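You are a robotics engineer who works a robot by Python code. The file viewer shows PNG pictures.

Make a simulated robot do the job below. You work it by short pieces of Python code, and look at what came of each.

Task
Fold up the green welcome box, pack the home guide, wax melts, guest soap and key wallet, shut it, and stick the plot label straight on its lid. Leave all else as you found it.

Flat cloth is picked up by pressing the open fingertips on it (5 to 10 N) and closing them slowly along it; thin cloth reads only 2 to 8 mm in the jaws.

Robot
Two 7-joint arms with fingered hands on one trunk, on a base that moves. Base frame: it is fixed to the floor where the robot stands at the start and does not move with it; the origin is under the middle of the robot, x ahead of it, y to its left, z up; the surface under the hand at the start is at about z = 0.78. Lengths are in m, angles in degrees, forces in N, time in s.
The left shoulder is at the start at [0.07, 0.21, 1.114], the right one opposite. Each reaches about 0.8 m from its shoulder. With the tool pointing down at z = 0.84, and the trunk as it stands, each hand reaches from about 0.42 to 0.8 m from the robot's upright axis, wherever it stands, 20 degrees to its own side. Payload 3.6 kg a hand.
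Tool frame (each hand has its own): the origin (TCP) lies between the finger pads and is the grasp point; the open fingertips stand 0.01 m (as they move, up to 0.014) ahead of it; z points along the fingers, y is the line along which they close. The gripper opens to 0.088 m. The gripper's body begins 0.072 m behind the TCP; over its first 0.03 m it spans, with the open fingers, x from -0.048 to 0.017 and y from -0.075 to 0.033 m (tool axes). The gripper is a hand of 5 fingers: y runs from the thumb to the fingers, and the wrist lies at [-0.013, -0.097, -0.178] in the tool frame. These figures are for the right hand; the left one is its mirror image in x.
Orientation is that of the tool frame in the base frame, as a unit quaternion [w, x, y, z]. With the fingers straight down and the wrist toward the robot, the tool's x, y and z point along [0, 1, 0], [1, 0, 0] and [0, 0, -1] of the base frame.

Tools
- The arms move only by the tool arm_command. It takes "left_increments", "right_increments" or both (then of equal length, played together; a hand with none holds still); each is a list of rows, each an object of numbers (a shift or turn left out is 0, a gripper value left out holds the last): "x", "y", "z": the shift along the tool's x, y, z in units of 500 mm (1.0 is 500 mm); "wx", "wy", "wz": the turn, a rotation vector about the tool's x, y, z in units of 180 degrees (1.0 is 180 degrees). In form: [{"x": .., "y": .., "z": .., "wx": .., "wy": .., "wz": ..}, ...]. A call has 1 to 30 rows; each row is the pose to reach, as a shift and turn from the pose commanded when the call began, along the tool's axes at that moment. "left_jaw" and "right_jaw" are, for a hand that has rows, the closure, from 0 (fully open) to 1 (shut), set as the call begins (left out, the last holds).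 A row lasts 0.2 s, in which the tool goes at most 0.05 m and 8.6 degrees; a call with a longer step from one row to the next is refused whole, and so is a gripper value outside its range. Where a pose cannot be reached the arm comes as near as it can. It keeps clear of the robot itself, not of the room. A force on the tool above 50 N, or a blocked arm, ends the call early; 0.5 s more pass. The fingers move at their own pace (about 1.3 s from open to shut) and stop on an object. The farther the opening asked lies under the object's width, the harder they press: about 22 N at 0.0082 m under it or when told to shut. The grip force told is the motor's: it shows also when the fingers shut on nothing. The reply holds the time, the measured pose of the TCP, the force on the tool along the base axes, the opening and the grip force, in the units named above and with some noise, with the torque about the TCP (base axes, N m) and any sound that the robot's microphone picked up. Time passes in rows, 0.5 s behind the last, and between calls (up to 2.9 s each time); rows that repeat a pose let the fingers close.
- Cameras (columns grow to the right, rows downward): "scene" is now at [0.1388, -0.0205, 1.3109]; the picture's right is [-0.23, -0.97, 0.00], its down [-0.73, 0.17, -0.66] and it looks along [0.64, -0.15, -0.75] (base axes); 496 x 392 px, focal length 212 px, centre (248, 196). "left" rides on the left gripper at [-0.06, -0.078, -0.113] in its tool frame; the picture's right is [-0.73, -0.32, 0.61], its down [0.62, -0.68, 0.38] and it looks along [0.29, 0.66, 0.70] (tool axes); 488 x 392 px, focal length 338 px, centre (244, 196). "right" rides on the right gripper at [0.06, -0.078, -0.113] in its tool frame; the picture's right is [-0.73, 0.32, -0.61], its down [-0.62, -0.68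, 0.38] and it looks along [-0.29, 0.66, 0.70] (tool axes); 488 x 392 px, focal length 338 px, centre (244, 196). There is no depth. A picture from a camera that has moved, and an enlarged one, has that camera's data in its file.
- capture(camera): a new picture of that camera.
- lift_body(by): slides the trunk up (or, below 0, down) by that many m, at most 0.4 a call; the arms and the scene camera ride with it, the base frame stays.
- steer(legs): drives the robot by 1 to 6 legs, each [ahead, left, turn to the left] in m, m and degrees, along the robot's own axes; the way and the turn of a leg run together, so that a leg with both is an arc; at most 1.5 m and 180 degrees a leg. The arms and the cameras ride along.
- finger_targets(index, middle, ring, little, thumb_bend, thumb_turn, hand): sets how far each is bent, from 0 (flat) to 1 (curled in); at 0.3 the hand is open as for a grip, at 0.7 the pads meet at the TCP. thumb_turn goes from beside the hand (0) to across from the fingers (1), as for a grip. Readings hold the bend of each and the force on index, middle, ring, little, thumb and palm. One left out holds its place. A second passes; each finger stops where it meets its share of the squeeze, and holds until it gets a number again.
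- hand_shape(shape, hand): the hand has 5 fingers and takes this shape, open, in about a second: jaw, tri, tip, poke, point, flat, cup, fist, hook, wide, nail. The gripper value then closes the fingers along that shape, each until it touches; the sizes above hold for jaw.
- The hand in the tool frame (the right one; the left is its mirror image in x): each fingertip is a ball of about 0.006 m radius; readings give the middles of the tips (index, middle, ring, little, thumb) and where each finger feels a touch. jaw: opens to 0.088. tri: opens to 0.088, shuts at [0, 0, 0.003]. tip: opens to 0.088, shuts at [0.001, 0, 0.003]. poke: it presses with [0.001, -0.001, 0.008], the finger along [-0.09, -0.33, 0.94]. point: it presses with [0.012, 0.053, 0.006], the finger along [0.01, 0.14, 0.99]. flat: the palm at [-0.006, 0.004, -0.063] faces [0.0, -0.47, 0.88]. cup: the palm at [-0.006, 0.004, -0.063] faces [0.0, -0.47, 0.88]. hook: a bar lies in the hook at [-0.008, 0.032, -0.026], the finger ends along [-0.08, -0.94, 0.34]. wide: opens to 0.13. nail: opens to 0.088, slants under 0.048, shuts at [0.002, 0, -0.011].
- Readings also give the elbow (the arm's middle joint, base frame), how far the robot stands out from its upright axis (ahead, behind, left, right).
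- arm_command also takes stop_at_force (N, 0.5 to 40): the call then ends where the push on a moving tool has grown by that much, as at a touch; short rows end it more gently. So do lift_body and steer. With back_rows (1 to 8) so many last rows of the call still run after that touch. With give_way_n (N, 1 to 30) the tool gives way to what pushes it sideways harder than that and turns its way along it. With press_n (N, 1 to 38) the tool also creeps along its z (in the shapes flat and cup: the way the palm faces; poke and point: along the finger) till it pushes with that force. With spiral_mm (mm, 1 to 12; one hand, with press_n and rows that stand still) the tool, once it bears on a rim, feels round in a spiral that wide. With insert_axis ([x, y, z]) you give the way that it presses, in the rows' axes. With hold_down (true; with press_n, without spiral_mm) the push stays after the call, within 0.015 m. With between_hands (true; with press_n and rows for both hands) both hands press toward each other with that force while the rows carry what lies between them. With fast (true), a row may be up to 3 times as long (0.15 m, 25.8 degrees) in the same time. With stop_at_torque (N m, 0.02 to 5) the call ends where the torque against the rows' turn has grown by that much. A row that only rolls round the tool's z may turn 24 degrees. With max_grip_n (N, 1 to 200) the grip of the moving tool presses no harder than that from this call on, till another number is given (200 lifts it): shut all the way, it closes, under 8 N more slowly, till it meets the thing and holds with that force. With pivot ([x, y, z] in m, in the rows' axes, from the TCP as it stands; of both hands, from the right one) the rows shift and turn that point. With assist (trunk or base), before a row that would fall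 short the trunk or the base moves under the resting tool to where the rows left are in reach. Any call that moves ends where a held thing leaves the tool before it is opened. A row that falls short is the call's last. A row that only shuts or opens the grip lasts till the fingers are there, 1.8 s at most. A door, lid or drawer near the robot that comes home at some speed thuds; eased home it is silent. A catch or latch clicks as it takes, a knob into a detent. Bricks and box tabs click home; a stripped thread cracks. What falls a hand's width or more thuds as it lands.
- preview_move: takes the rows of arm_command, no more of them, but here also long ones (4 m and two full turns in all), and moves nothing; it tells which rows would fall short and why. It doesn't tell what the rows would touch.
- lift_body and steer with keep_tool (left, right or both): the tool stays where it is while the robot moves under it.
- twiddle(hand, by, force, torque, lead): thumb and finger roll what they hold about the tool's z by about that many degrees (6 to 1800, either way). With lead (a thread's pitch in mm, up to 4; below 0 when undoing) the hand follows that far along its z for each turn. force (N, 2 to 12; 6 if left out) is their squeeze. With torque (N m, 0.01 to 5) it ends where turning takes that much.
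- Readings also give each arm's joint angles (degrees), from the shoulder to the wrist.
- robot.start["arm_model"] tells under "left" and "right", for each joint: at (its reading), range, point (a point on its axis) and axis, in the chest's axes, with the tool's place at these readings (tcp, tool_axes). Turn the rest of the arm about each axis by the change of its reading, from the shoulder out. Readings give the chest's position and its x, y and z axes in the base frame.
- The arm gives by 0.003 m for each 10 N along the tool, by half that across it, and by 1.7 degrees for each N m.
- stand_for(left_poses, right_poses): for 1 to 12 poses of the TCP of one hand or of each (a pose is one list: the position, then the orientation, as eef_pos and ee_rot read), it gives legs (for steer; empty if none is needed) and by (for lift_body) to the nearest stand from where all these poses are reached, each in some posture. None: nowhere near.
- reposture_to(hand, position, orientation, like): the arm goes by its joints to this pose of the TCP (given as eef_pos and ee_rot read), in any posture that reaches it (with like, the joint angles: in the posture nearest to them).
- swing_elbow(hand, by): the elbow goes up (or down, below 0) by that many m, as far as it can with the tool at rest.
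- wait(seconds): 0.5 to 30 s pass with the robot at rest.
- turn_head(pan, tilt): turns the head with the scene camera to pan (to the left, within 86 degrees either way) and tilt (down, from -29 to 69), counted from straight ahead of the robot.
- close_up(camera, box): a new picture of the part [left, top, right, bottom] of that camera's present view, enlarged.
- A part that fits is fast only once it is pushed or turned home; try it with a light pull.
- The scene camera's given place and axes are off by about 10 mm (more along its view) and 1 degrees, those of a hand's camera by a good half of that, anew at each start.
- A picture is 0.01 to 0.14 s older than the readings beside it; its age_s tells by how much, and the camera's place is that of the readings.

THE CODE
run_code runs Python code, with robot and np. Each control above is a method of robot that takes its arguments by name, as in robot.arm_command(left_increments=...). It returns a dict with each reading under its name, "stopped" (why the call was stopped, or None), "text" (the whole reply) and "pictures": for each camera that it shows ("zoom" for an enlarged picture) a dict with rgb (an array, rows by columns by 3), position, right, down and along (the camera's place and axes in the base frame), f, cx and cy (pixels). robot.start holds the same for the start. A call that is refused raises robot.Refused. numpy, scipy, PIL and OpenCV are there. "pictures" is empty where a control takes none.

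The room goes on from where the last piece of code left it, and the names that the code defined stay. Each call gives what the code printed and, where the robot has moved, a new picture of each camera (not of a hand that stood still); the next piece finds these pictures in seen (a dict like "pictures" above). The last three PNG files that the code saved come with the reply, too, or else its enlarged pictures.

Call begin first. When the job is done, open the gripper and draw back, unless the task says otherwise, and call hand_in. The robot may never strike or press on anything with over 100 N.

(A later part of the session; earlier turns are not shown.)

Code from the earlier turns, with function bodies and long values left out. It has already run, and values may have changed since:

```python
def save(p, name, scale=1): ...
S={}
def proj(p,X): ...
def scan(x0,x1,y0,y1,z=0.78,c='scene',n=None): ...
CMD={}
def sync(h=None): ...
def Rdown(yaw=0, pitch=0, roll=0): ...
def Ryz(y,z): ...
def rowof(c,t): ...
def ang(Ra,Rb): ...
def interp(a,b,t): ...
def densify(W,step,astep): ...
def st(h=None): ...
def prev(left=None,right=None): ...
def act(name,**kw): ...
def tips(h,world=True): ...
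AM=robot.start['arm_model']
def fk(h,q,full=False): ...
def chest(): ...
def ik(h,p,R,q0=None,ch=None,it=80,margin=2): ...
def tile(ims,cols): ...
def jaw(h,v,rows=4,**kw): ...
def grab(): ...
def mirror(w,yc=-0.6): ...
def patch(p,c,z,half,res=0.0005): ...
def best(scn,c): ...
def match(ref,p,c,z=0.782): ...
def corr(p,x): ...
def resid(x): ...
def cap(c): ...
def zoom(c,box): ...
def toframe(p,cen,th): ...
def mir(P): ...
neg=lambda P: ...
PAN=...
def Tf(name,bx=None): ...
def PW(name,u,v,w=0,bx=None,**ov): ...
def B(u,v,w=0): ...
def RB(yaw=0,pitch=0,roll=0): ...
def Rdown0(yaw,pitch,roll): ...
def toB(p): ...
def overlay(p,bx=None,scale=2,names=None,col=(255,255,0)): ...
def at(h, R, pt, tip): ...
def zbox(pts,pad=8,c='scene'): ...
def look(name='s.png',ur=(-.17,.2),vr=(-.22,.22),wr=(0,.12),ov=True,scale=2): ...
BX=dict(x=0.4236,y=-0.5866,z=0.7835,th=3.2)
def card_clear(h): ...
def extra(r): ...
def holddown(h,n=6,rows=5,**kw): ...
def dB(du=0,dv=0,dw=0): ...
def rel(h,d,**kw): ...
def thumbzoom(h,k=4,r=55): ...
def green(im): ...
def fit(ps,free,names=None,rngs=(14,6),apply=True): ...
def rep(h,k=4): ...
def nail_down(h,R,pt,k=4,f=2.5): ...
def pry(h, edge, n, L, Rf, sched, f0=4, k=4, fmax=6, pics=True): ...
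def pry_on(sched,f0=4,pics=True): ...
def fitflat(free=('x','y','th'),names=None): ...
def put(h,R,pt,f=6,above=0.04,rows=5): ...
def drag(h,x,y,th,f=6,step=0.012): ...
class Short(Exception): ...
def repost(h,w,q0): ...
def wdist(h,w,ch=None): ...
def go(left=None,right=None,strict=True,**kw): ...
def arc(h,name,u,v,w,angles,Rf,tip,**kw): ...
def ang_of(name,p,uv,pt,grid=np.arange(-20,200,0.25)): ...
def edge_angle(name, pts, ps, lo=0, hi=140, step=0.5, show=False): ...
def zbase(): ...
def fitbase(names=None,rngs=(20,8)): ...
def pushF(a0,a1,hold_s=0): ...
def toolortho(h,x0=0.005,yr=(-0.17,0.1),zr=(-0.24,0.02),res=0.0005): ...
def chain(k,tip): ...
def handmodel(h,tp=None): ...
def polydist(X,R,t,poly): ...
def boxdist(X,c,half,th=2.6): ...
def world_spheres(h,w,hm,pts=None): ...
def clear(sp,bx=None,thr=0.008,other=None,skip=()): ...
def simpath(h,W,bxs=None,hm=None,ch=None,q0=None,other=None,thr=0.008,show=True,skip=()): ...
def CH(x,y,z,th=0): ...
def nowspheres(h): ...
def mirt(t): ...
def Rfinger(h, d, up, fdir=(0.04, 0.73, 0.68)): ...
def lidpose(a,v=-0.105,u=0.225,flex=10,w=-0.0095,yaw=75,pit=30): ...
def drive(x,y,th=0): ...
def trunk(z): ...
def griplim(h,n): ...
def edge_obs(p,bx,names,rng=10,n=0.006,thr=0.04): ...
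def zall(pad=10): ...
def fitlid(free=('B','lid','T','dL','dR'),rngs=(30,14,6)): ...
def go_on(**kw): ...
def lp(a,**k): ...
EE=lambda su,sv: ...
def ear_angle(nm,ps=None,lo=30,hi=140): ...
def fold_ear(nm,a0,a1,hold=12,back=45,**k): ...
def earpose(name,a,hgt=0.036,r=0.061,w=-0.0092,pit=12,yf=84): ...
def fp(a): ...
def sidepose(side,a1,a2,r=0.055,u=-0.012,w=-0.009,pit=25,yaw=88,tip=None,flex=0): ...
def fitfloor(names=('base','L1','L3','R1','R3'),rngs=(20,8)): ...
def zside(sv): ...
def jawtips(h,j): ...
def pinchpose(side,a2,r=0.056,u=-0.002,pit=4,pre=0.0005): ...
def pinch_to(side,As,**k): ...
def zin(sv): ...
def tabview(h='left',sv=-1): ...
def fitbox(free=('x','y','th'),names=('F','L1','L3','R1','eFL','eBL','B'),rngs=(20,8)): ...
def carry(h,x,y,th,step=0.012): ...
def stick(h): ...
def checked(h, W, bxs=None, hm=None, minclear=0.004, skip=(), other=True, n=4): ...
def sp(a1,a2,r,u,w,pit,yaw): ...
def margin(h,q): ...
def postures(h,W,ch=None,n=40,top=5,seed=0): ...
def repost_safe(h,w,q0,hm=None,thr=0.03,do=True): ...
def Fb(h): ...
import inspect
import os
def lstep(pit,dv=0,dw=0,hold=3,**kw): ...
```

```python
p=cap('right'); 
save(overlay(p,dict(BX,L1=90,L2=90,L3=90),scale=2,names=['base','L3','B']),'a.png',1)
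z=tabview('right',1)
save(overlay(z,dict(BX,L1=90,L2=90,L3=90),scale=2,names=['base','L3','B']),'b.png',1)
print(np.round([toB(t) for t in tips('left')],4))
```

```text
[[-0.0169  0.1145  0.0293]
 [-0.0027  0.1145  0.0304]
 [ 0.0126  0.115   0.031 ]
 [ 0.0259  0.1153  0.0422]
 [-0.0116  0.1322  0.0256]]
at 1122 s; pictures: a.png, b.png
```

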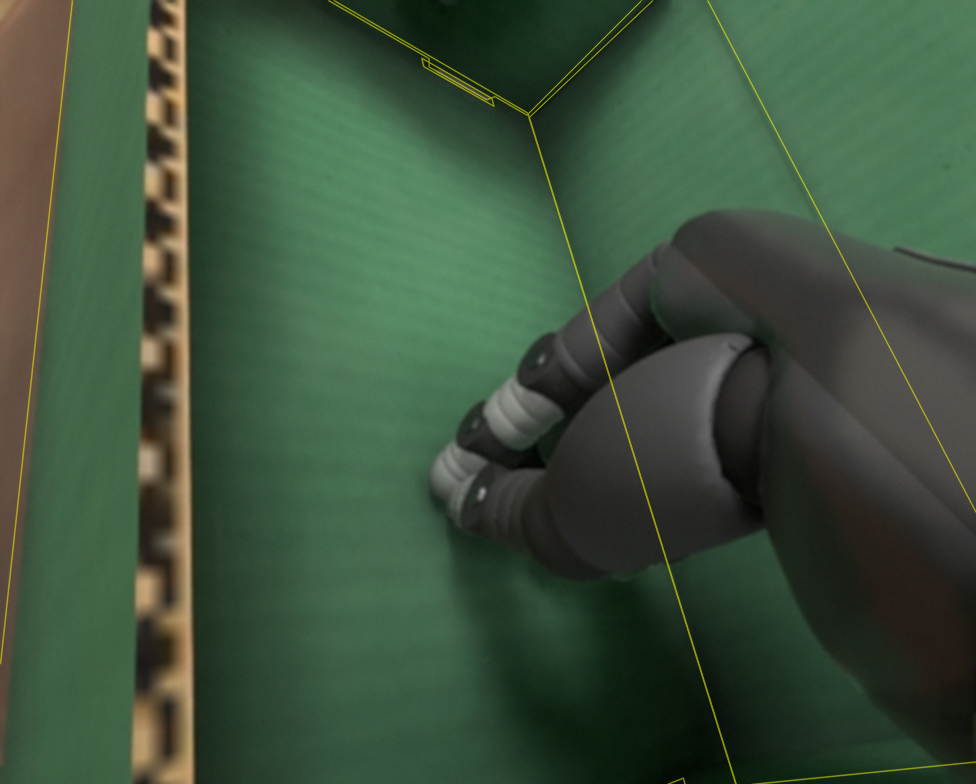

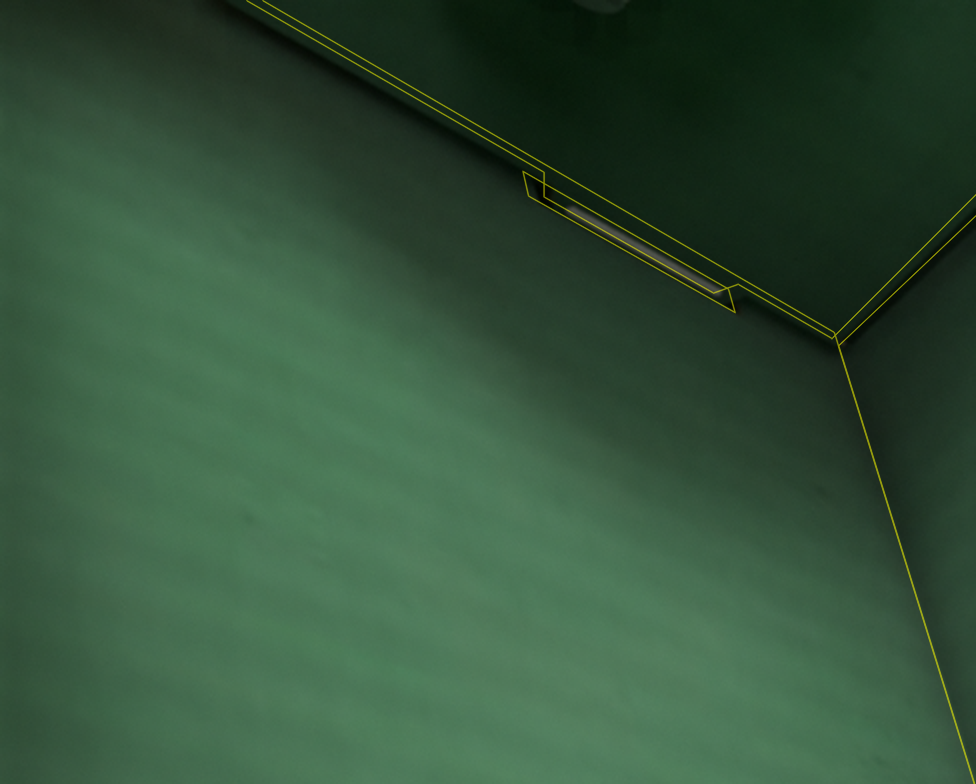

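```python
lstep(10,0.0,-0.001); lstep(4,0.0,-0.001)
print(np.round([toB(t) for t in tips('left')],4))
tabview('right',1)
```

```text
10 gap 0.009 F [-0.1  1.9 -0.8] ff [7.9, 4.1, 2.2, 2.1, 17.9, 0.0] tcp [-0.011   0.1227  0.0293] q [73.3, 59.4, -86.9, 103.5, -69.5, 42.2, 135.3] Rf [1.0, -1.3, 17.9]
4 gap 0.0083 F [0.3 1.5 0.1] ff [8.3, 4.3, 2.2, 1.1, 17.6, 0.0] tcp [-0.0112  0.1224  0.0292] q [77.3, 57.2, -89.6, 103.7, -75.7, 46.3, 143.1] Rf [0.8, 0.1, 18.0]
[[-0.0155  0.1154  0.0276]
 [-0.0027  0.1148  0.0276]
 [ 0.0117  0.1144  0.03  ]
 [ 0.0248  0.1149  0.0408]
 [-0.0114  0.1307  0.0275]]
at 1123 s; pictures: scene, left, 1032_zoom.png
```

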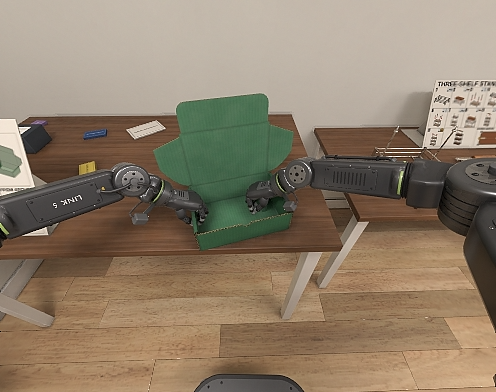

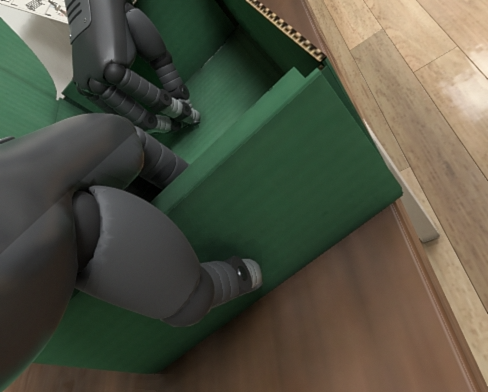

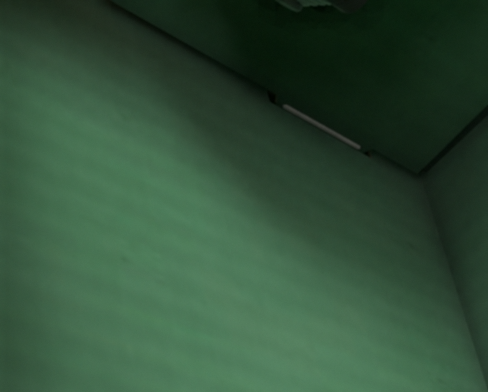

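```python
r=lstep(-2,0.0,-0.0015); r=lstep(-7,0.0,-0.0015)
print(np.round([toB(t) for t in tips('left')],4))
tabview('right',1)
```

```text
-2 gap 0.0083 F [-0.4 -1.3  2.5] ff [9.5, 5.4, 2.8, 0.7, 17.1, 0.1] tcp [-0.0109  0.1224  0.0287] q [80.3, 54.5, -91.6, 103.1, -80.1, 50.8, 148.7] Rf [1.3, 0.8, 17.3]
  > heard: click, click
-7 gap 0.0075 F [-1.3 -1.8  4.1] ff [11.3, 5.8, 2.4, 0.0, 17.8, 0.1] tcp [-0.0107  0.1225  0.0284] q [82.5, 52.2, -93.2, 102.8, -83.3, 54.5, 152.7] Rf [0.3, 1.7, 16.3]
['heard: click, click']
[[-0.0149  0.1159  0.0255]
 [-0.002   0.1155  0.0259]
 [ 0.0117  0.1148  0.0279]
 [ 0.0249  0.1127  0.0384]
 [-0.0103  0.1318  0.0276]]
at 1125 s; pictures: scene, left, 1037_zoom.png
```

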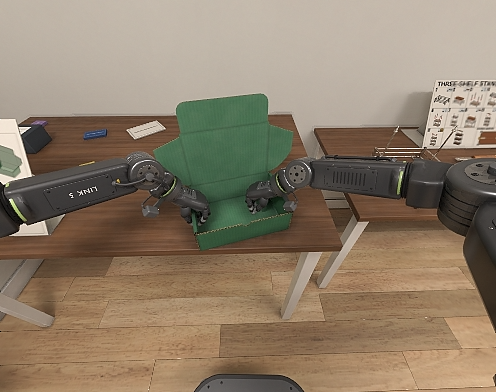

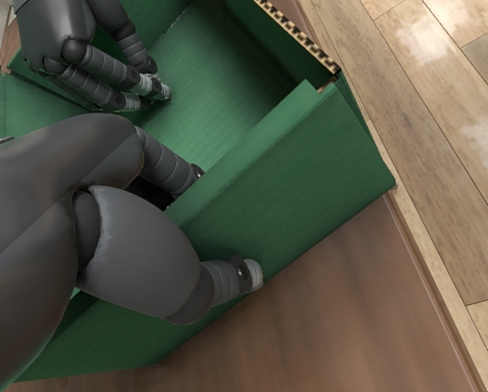

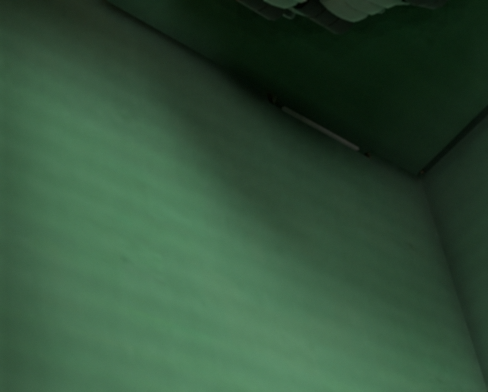

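```python
r=lstep(-8,0.0,-0.0012)
r=act('wait',seconds=8)
BX.update(L1=90,L2=90,L3=90,eFL=90,eBL=90)
print(PAN['dL'][3])
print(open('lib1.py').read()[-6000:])
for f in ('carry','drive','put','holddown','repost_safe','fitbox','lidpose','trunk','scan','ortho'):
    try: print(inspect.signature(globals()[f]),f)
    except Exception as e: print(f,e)
```

```text
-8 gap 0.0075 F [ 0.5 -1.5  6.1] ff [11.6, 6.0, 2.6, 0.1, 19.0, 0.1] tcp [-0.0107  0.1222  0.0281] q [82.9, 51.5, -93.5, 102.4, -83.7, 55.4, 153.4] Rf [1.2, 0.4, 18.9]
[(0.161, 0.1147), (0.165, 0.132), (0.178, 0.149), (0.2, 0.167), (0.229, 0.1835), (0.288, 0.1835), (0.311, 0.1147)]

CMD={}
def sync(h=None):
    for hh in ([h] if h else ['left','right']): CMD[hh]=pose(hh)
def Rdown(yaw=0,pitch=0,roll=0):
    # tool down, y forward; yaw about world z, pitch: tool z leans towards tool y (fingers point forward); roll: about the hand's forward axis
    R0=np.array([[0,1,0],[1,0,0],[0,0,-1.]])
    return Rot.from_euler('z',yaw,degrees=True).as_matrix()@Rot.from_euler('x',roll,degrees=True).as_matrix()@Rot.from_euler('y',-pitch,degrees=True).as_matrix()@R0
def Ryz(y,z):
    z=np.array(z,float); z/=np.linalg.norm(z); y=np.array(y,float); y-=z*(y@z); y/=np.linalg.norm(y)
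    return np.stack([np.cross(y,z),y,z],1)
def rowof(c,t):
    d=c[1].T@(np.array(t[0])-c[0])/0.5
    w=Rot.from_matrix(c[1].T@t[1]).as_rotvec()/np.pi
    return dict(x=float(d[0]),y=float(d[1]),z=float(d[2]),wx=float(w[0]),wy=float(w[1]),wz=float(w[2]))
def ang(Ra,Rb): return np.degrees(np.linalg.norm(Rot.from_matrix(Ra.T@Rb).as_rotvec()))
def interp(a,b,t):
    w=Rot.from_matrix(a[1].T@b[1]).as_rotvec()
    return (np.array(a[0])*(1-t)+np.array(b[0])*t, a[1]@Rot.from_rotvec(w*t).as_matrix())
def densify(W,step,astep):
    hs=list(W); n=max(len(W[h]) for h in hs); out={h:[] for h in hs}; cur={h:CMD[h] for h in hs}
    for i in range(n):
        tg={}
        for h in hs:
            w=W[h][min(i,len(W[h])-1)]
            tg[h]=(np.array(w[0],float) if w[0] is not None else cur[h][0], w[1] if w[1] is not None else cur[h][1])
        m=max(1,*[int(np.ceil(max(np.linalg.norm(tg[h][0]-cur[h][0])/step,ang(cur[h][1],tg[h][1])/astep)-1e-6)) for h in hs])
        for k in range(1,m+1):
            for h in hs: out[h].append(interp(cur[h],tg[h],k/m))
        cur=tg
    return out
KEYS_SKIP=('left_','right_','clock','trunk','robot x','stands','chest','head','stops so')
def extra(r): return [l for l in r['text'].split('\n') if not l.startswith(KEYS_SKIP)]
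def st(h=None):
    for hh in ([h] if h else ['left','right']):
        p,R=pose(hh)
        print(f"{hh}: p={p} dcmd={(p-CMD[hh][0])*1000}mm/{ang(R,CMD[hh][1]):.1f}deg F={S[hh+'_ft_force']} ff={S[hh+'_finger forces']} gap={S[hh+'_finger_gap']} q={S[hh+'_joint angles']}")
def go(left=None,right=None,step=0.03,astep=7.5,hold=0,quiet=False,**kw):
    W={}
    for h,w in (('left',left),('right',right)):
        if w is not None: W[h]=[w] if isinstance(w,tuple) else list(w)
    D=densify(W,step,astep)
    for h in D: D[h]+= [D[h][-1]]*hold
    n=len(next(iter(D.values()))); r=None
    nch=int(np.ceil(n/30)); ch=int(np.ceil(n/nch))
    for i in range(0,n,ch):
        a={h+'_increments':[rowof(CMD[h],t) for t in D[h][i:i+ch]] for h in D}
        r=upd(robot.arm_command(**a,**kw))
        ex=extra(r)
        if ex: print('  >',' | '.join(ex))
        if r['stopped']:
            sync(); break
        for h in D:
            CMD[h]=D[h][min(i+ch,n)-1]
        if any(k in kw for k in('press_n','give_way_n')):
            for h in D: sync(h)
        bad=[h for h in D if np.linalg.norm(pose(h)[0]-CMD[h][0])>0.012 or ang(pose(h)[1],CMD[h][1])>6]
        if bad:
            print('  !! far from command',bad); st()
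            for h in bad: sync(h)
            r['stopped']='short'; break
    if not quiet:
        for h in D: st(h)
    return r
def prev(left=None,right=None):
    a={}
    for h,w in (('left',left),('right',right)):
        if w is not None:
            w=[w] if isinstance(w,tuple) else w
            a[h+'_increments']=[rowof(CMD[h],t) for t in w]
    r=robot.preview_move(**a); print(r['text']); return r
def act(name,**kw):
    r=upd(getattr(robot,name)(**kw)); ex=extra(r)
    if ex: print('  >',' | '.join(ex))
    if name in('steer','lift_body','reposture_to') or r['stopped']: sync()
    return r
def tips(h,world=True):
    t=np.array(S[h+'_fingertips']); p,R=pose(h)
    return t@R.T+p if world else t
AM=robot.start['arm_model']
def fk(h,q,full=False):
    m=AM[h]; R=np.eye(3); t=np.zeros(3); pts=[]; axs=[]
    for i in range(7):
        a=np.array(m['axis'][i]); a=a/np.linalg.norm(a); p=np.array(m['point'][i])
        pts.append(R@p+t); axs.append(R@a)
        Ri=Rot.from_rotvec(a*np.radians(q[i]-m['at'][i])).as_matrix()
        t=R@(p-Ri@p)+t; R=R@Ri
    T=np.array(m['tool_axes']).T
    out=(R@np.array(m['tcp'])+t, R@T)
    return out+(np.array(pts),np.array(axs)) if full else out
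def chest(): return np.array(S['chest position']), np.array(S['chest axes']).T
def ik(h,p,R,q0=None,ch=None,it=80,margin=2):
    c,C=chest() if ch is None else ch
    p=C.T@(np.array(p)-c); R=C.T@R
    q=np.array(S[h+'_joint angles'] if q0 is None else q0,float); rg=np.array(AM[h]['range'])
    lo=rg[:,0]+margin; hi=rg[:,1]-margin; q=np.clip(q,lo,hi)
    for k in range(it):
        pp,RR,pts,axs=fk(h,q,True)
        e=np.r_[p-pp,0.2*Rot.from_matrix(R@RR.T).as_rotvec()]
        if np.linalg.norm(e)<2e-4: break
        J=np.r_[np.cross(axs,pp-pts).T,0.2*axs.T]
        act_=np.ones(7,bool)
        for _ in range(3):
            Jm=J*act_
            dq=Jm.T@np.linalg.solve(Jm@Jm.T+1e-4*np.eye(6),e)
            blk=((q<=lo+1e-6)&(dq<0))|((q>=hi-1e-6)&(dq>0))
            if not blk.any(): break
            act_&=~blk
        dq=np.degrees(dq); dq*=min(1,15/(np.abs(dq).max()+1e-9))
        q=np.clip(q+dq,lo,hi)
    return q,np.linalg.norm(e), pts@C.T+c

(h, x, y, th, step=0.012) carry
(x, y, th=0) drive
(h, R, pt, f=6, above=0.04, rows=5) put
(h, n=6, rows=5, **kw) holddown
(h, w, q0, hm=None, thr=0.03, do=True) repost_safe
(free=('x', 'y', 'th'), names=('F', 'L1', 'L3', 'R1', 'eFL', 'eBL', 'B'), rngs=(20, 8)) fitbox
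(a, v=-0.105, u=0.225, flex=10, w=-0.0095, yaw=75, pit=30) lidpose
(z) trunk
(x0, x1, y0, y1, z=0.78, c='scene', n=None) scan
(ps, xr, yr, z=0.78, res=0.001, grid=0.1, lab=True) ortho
at 1134 s; pictures: scene
```

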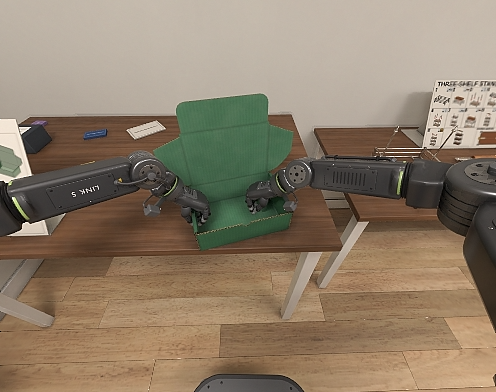

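```python
r=lstep(-2,0.0,0.0035)
sync('right')
p,R=CMD['right']
W=[(p+np.array([0,0,0.01]),R),(p+np.array([0,0,0.13]),R),(np.array([0.28,-0.80,0.97]),R)]
simpath('right',W,other=nowspheres('left'))
```

```text
-2 gap 0.007 F [-0.6  2.1  1.3] ff [7.5, 5.5, 4.4, 1.6, 20.7, 0.0] tcp [-0.0106  0.1228  0.0285] q [80.1, 54.5, -91.4, 103.3, -80.5, 50.9, 148.9] Rf [0.3, 0.4, 17.4]
0 [  90   28 -109   83  114  -32  -32] e=0 
1 [ 102   30 -105   86  119  -42  -26] e=0 
2 [ 108   52 -103   97  124  -54  -36] e=0
at 1136 s; pictures: scene, left
```

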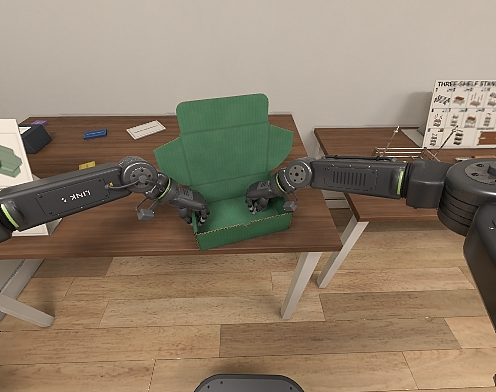

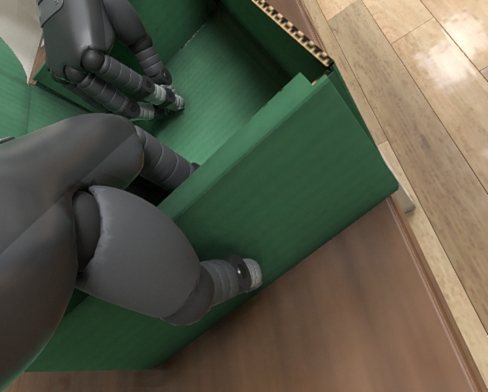

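```python
go(right=W[0],step=0.004,quiet=True)
go(right=W[1:]+[(np.array([0.24,-0.86,0.99]),Rdown(35,10))],step=0.025)
def boxrel(h):
    R,t=Tf('base'); p,Rh=CMD[h]; return (R.T@(p-t),R.T@Rh)
lp=boxrel('left')
def lw(x,y,th):
    R,t=Tf('base',dict(BX,x=x,y=y,th=th)); return (R@lp[0]+t,R@lp[1])
path=[(0.32,-0.615,14),(0.345,-0.61,8),(0.36,-0.61,2)]
simpath('left',[lw(*q) for q in path],bxs=[dict(BX,x=q[0],y=q[1],th=q[2]) for q in path],skip=('L1','L2','L3','eFL','eBL'))
print([wdist('left',lw(*q)) for q in path])
```

```text
right: p=[ 0.2398 -0.8611  0.9827] dcmd=[-0.2 -1.1 -7.3]mm/0.2deg F=[-0.3, -1.0, 1.0] ff=[0.0, 0.0, 0.0, 0.1, 0.0, 0.0] gap=0.0 q=[121.5, 72.2, -111.9, 125.3, 85.2, -46.5, 23.4]
0 [ 80  51 -90  93 -74  54 138] e=0 
1 [ 79  44 -88  79 -68  61 123] e=0 
2 [ 79  37 -86  65 -64  68 111] e=0 
[np.float64(0.45325147442022856), np.float64(0.5003299902412329), np.float64(0.5372428055359858)]
at 1141 s; pictures: scene, right
```

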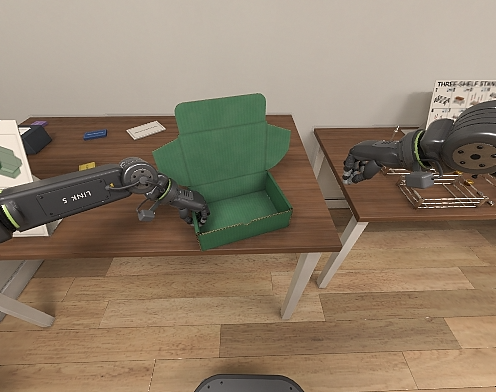

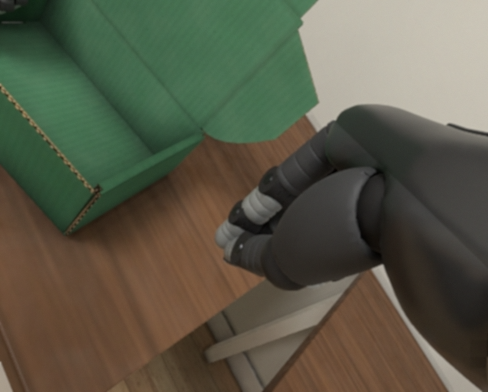

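```python
sync('right')
up=np.array([0,0,0.0015])
for q in path:
    w=lw(*q); go_on(left=(w[0]+up,w[1]),step=0.008,astep=2,hold=1,quiet=True); print(np.round(Fb('left'),1),S['left_finger_gap'],S['left_wrist_torque'])
    BX.update(x=q[0],y=q[1],th=q[2])
st('left')
look(wr=(0,0.12))
```

```text
[-1.1 -0.6  0.3] 0.007 [-0.02, 0.03, -0.05]
[0.1 0.2 0.2] 0.0071 [-0.02, 0.04, -0.05]
[ 0.2 -0.4  1.2] 0.0075 [-0.06, 0.02, -0.02]
left: p=[ 0.3458 -0.4885  0.8125] dcmd=[ 1.1235 -2.1159 -0.8739]mm/0.6deg F=[0.3, -0.4, 1.2] ff=[9.8, 6.4, 2.0, 0.2, 18.7, 0.0] gap=0.0075 q=[78.7, 37.1, -85.0, 65.1, -64.8, 69.0, 112.1]
at 1146 s; pictures: scene, left, s.png
```

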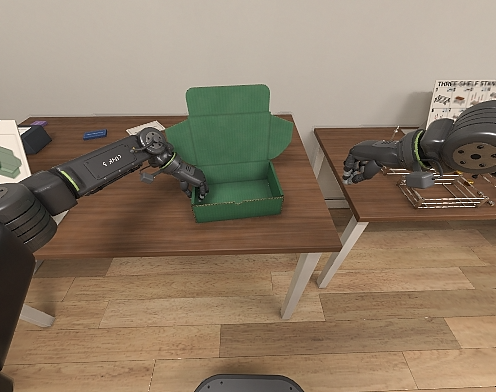

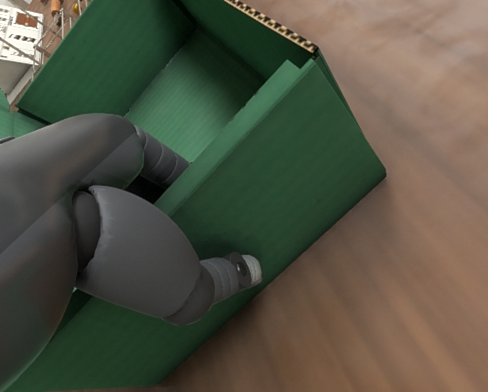

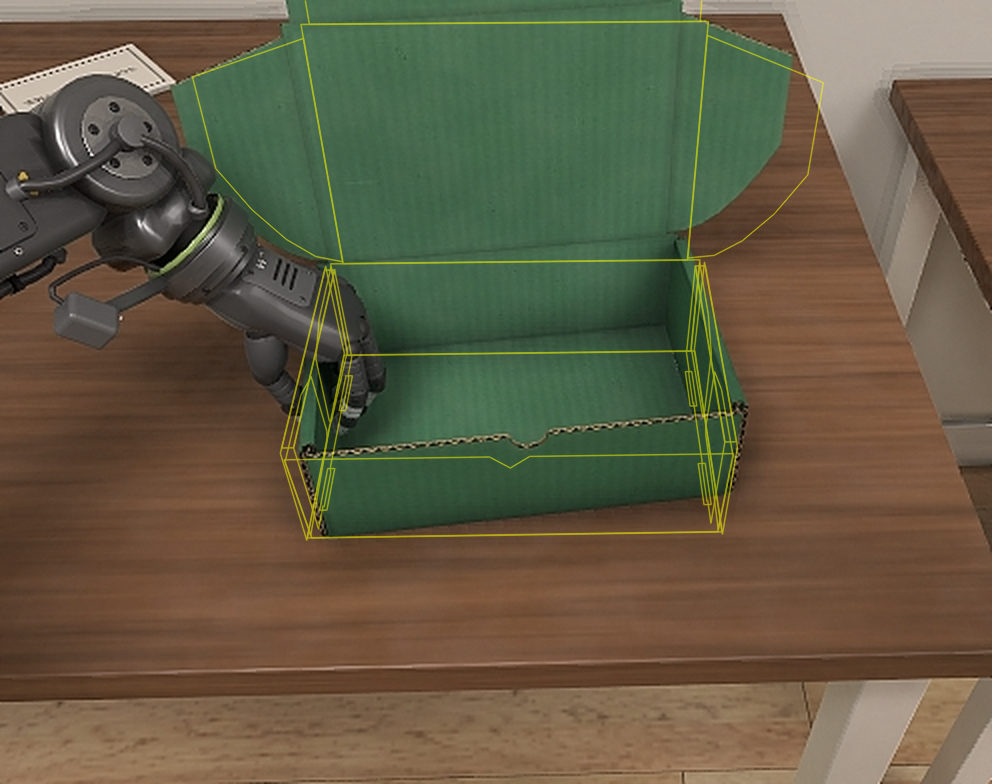

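```python
r=act('steer',legs=[[0.06,0,0]])
print(S['robot x, y, heading'])
BX.update(x=BX['x']+0.068,th=5)
fitbox(names=('F','R1','R3','B','lid','dR'))
print(BX)
look(wr=(0,0.24))
```

```text
[-0.1833, -0.6599, -0.0]
fit 200 pts, med 0.41 {'x': 0.4334, 'y': -0.6097, 'th': 8.7}
{'x': 0.43340132670190273, 'y': -0.6096608004472239, 'z': 0.7835, 'th': 8.734635600444179, 'F': 85.73028363611225, 'B': 86.4189180574816, 'lid': -0.6605398013822008, 'dR': 10.788096234705032, 'T': 0, 'dL': -1.7917749410843005, 'eBR': 90, 'eFR': 90, 'R1': 90, 'R2': 90, 'R3': 90, 'eBL': 90, 'eFL': 90, 'L1': 90, 'L2': 90, 'L3': 90}
at 1148 s; pictures: scene, right, left, s.png
```

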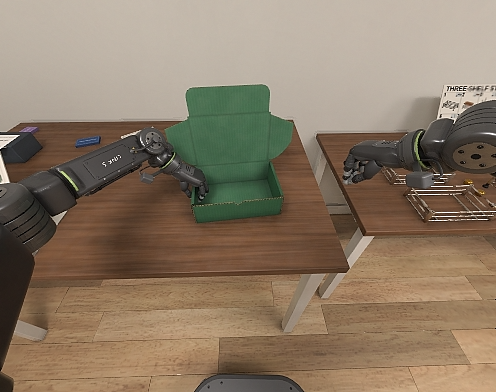

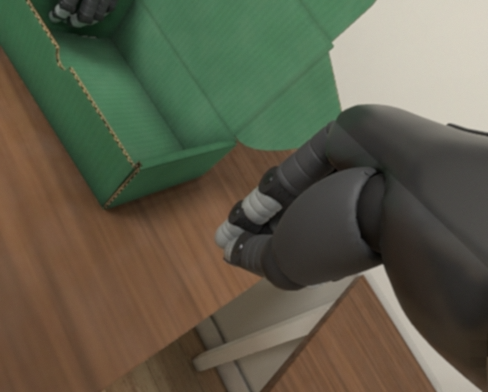

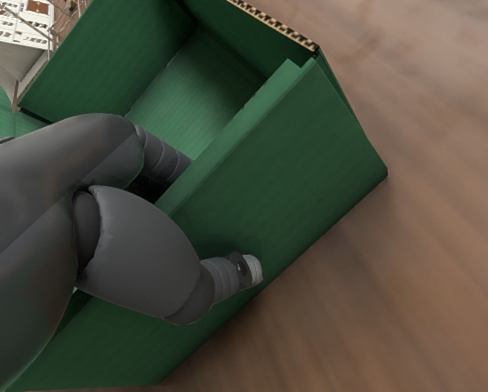

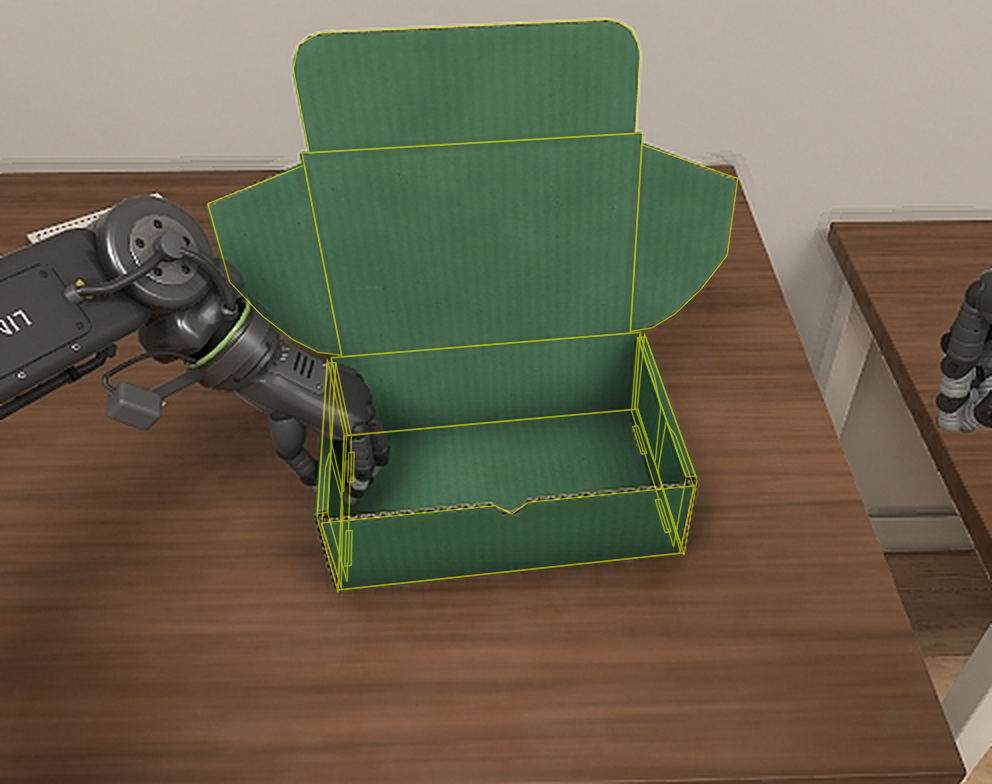

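```python
print(AM['left']['range'])
sync('left')
lp=boxrel('left')
path=[(0.425,-0.61,5),(0.418,-0.61,2)]
simpath('left',[lw(*q) for q in path],bxs=[dict(BX,x=q[0],y=q[1],th=q[2]) for q in path],skip=('L1','L2','L3','eFL','eBL'))
print([wdist('left',lw(*q)) for q in path])
for q in path:
    w=lw(*q); go_on(left=(w[0]+up,w[1]),step=0.008,astep=1.5,hold=1,quiet=True); print(np.round(Fb('left'),1),S['left_finger_gap'],S['left_wrist_torque'])
    BX.update(x=q[0],y=q[1],th=q[2])
jaw('left',0.85); jaw('left',0.6)
fitbox(names=('F','R1','R3','B','lid','dR'))
st('left')
p,R=CMD['left']
W=[(p+np.array([0,0,z]),R) for z in (0.02,0.05,0.085,0.11)]
simpath('left',W)
```

```text
[[-66.0, 170.0], [-23.0, 147.0], [-147.0, 147.0], [2.0, 144.0], [-164.0, 164.0], [-81.0, 81.0], [-172.0, 172.0]]
0 [ 79  35 -85  62 -64  72 107] e=0 
1 [ 79  34 -84  60 -63  74 104] e=0 
[np.float64(0.543998324660271), np.float64(0.5480985807845897)]
[ 0.2  0.4 -0.9] 0.0068 [0.0, 0.02, 0.05]
[ 0.2 -0.1  0.5] 0.0073 [-0.02, 0.03, 0.02]
  > heard: click, click
fit 192 pts, med 0.48 {'x': 0.4236, 'y': -0.6102, 'th': 4.3}
left: p=[ 0.4051 -0.4862  0.8131] dcmd=[ 1.1084  0.2439 -0.9   ]mm/0.2deg F=[-0.5, 0.1, 0.1] ff=[0.0, 0.0, 0.0, 0.0, 0.0, 0.1] gap=0.0354 q=[78.9, 35.2, -84.5, 61.4, -63.7, 73.8, 104.8]
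0 [ 81  35 -84  61 -63  76 106] e=0 
1 [ 84  36 -84  62 -63  78 108] e=0 
2 [ 91  36 -91  63 -56  78 108] e=0 
3 [ 96  36 -97  62 -51  78 108] e=0
at 1154 s; pictures: scene, left, 1066_zoom.png, 1068_zoom.png
```

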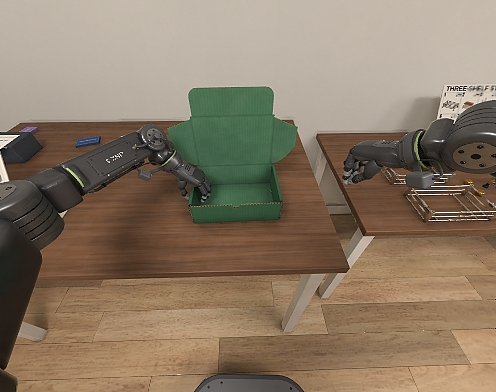

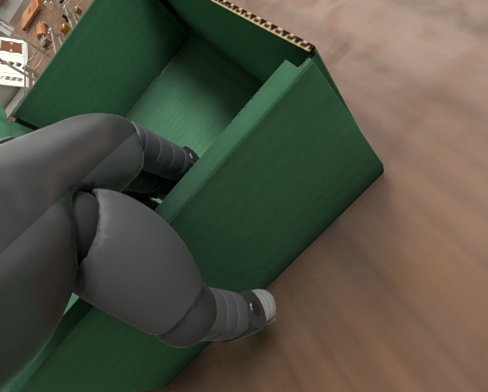

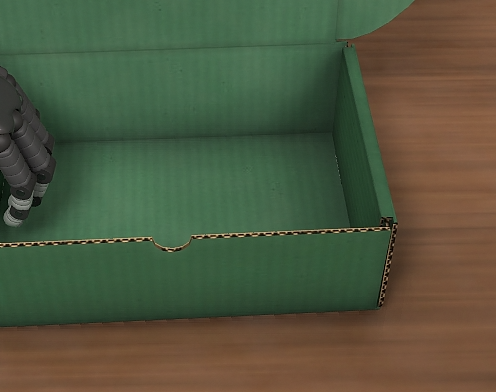

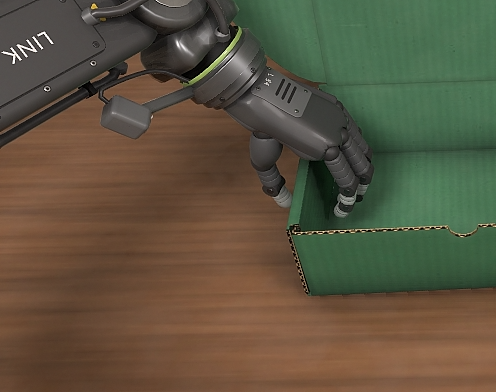

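```python
W=[(p+np.array([0,0,0.03]),R),(p+np.array([0,0,0.09]),RB(-90,8)),(p+np.array([-0.06,0.03,0.14]),RB(-80,12))]
simpath('left',W)
go(left=W,step=0.015)
a=tabview('right',1)
b=zbox([B(u,v,w) for u in(-.085,.085) for v in(0.07,0.13) for w in(0,0.08)])
save(a,'a.png',2); save(b,'b.png',2)
```

```text
0 [ 82  35 -84  62 -63  76 107] e=0 
1 [ 83  42 -79  68 -57  72 115] e=0 
2 [ 85  60 -77  92 -57  64 130] e=0 
left: p=[ 0.3438 -0.4577  0.9545] dcmd=[-0.1916 -1.2561  0.5   ]mm/0.5deg F=[-1.4, -0.6, 0.3] ff=[0.0, 0.1, 0.0, 0.0, 0.0, 0.0] gap=0.0354 q=[88.5, 60.9, -82.4, 93.3, -54.2, 61.8, 128.7]
at 1157 s; pictures: scene, left, a.png, b.png
```

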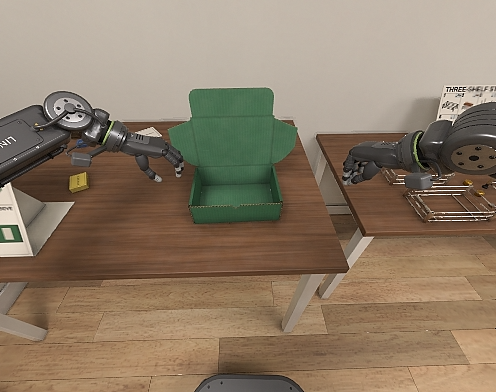

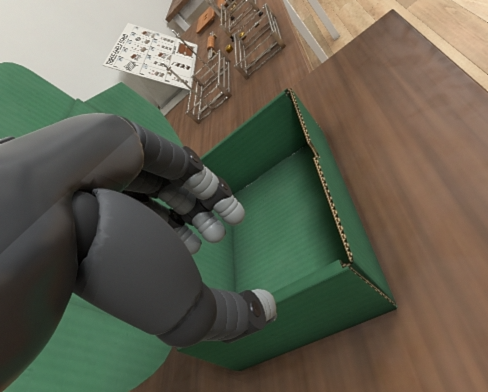

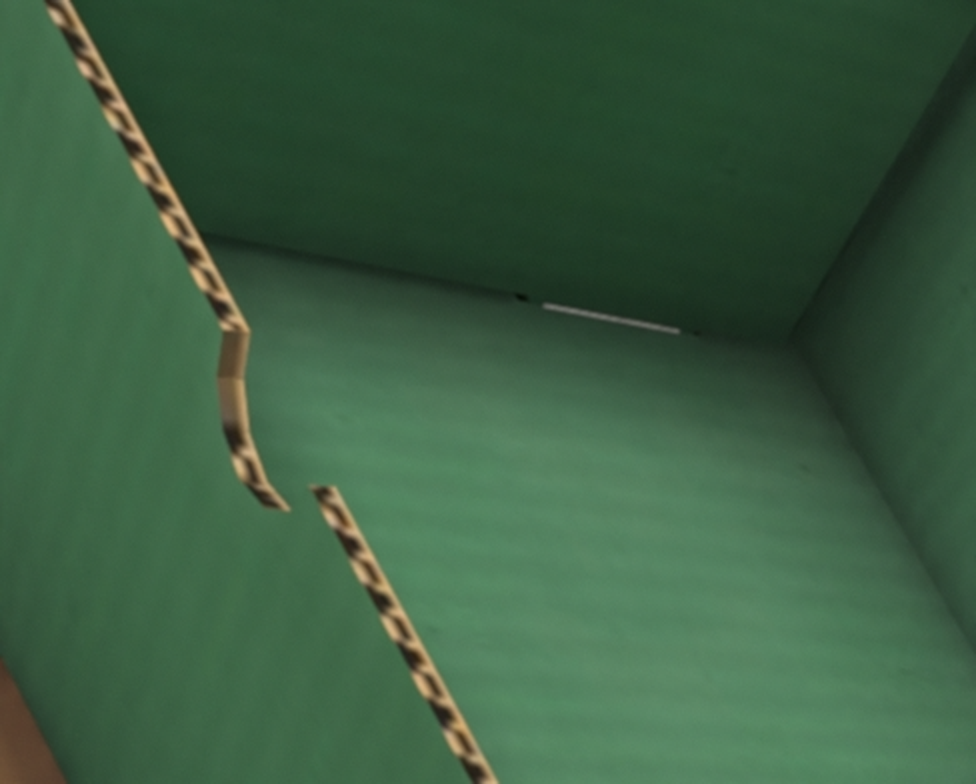

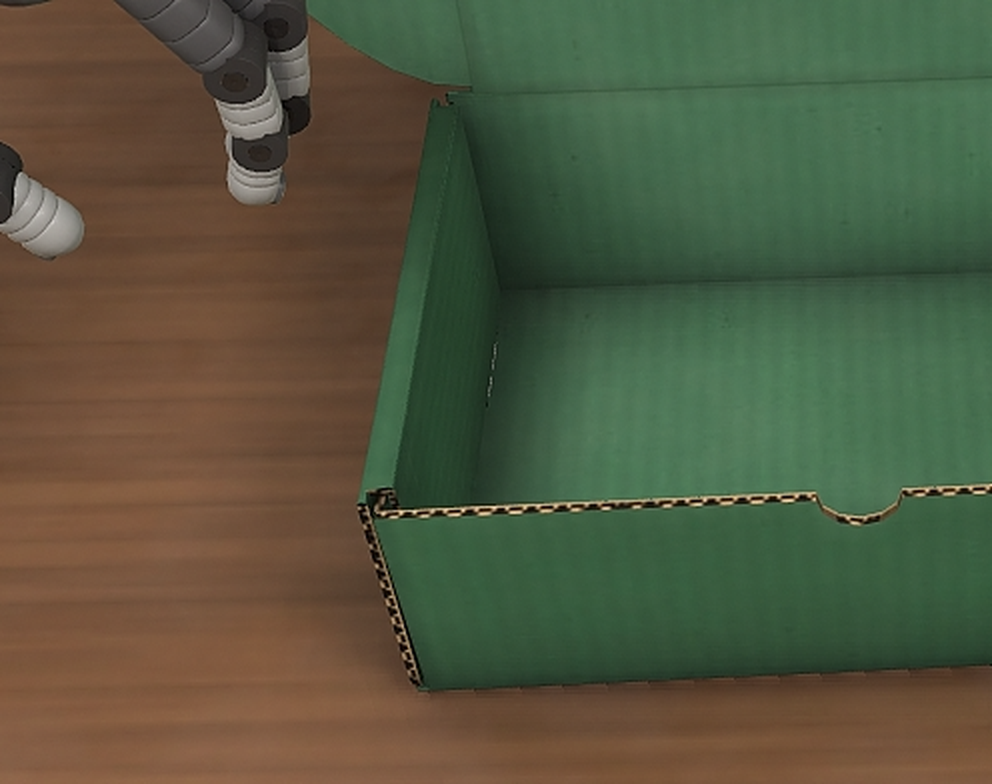

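```python
a=tabview('left',-1); save(a,'a.png',2)
w=(np.array([0.30,-0.40,0.99]),Rdown(-35,10))
print(wdist('left',w))
try:
    repost_safe('left',w,[100,60,-100,110,90,-45,0],do=False)
except Exception as e: print(e)
```

```text
0.35049398352587385
[108.  80. -96. 120.  93. -52.   7.] 0.0 [-0.0335 -0.1525  1.101 ]
range [ 0.3    -0.5032  0.9556] [ 0.4196 -0.3951  1.1365] []
at 1157 s; pictures: a.png
```

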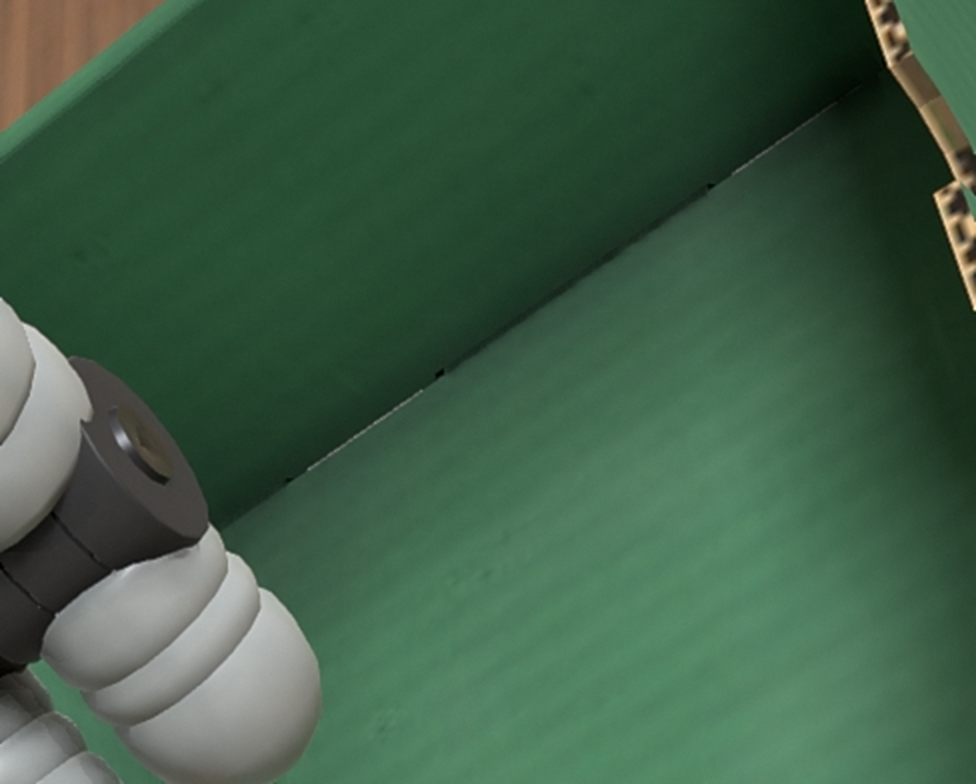

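```python
go(left=(np.array([0.28,-0.42,1.0]),RB(-75,12)),step=0.02,quiet=True)
repost_safe('left',w,[100,60,-100,110,90,-45,0],do=True)
st()
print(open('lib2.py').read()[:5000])
```

```text
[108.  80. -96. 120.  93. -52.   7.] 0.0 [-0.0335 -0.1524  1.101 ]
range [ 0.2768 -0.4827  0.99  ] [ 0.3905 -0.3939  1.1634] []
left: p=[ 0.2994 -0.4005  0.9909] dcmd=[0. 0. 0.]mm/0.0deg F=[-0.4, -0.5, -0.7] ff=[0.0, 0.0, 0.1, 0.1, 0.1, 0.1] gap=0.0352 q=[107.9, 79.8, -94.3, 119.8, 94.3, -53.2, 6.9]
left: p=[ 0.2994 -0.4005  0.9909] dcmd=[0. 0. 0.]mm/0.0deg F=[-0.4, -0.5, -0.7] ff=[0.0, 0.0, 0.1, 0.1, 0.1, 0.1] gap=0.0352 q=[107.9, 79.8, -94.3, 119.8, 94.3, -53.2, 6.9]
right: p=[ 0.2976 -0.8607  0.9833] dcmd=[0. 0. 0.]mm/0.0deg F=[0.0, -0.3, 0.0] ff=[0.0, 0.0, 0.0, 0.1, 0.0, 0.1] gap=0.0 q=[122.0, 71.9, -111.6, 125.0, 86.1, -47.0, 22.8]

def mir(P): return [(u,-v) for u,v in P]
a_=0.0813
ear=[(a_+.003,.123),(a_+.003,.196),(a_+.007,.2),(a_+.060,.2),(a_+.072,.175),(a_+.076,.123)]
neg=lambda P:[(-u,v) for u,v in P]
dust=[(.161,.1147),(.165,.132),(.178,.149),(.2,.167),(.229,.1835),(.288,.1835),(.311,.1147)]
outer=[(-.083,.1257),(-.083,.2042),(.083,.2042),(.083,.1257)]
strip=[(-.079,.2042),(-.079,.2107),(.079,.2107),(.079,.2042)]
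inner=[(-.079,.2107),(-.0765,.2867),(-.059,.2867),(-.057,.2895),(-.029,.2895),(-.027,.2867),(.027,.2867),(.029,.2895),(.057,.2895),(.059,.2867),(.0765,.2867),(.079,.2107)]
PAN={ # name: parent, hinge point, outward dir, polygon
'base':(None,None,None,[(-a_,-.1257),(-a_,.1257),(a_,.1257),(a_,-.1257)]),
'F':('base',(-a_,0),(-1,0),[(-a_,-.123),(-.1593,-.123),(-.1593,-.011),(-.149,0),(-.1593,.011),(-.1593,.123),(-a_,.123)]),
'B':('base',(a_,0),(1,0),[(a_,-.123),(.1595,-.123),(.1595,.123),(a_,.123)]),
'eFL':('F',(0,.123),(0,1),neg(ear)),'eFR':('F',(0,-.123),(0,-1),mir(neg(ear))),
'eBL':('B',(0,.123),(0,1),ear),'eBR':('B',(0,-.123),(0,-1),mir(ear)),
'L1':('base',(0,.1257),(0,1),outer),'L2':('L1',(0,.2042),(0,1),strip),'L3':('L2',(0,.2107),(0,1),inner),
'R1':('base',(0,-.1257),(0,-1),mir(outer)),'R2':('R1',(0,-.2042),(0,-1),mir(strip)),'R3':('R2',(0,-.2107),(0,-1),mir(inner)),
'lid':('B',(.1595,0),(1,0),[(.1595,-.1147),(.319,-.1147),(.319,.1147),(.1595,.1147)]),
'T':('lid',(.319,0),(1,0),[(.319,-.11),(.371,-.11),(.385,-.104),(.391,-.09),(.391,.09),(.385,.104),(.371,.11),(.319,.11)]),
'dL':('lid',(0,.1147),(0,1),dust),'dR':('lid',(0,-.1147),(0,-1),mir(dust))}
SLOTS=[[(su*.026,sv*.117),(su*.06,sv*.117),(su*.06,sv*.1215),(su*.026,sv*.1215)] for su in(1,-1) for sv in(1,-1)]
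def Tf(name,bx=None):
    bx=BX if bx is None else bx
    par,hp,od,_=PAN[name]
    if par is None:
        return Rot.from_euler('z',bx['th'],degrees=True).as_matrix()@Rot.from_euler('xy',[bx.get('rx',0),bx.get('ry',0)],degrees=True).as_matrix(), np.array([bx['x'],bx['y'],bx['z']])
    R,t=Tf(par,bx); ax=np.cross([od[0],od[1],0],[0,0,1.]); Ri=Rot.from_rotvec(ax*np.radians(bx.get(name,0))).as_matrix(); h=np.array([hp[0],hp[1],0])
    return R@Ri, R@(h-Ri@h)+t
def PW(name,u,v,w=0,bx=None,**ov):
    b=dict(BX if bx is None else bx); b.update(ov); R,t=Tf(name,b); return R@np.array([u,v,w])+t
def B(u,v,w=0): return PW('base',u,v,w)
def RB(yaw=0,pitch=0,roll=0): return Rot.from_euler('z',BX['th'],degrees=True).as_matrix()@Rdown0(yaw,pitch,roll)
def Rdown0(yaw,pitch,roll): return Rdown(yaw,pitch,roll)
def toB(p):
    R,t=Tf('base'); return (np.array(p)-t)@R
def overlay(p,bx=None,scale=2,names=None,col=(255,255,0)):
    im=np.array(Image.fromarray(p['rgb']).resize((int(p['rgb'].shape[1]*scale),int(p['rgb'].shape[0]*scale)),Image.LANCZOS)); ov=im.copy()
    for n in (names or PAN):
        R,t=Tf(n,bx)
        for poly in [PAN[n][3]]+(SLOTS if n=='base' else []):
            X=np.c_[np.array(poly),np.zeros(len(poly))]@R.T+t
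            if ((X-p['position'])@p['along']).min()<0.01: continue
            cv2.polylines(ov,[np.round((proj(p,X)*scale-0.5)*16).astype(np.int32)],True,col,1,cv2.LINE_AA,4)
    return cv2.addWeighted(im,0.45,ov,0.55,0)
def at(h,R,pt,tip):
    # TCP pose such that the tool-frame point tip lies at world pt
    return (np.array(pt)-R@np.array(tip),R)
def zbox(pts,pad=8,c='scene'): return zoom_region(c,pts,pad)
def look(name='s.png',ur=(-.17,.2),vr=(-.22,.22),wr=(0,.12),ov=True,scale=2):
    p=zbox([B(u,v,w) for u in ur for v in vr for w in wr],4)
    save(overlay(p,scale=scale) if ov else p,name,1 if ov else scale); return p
at 1161 s; pictures: scene, left
```

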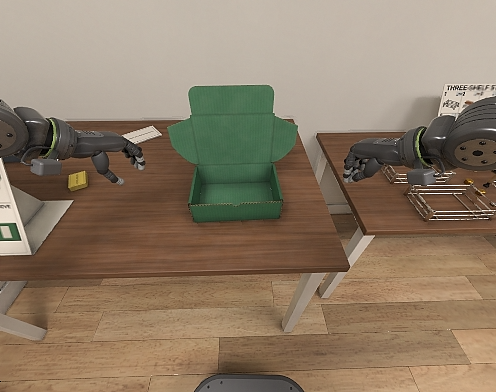

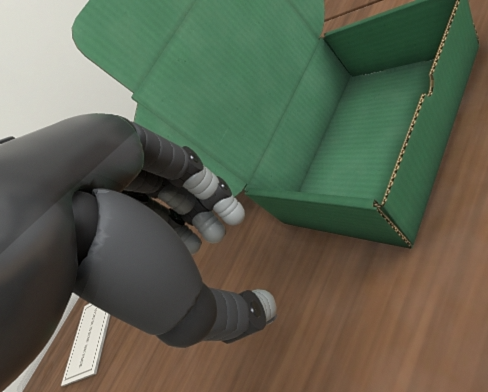

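```python
fitbox(free=('x','y','th','F','B'),names=('F','R1','R3','L1','L3','B','lid','dR','dL','T'))
act('lift_body',by=0.25)
print(S['chest position'],S['trunk travel left (down, up)'],S['stands out'])
go(left=(np.array([0.20,-0.45,1.12]),Rdown(-35,10)),right=(np.array([0.22,-0.88,1.15]),Rdown(35,10)),quiet=True)
act('turn_head',pan=55,tilt=35)
a=cap('scene'); save(a,'a.png',2)
act('turn_head',pan=85,tilt=40)
a=cap('scene'); save(a,'b.png',2)
```

```text
fit 246 pts, med 0.3 {'x': 0.4233, 'y': -0.6095, 'th': 4.4, 'F': 86.0, 'B': 86.3}
[-0.1796, -0.6591, 1.3234] [-0.857, 0.083] [0.538, 0.267, 0.573, 0.563]
  > left hand out of reach, approached as far as the arm can: row 6 (row 6: joint 4 at its end (1 is at the shoulder); short by 0.01 m and 0.0 degrees)
at 1169 s; pictures: scene, right, left, a.png, b.png
```

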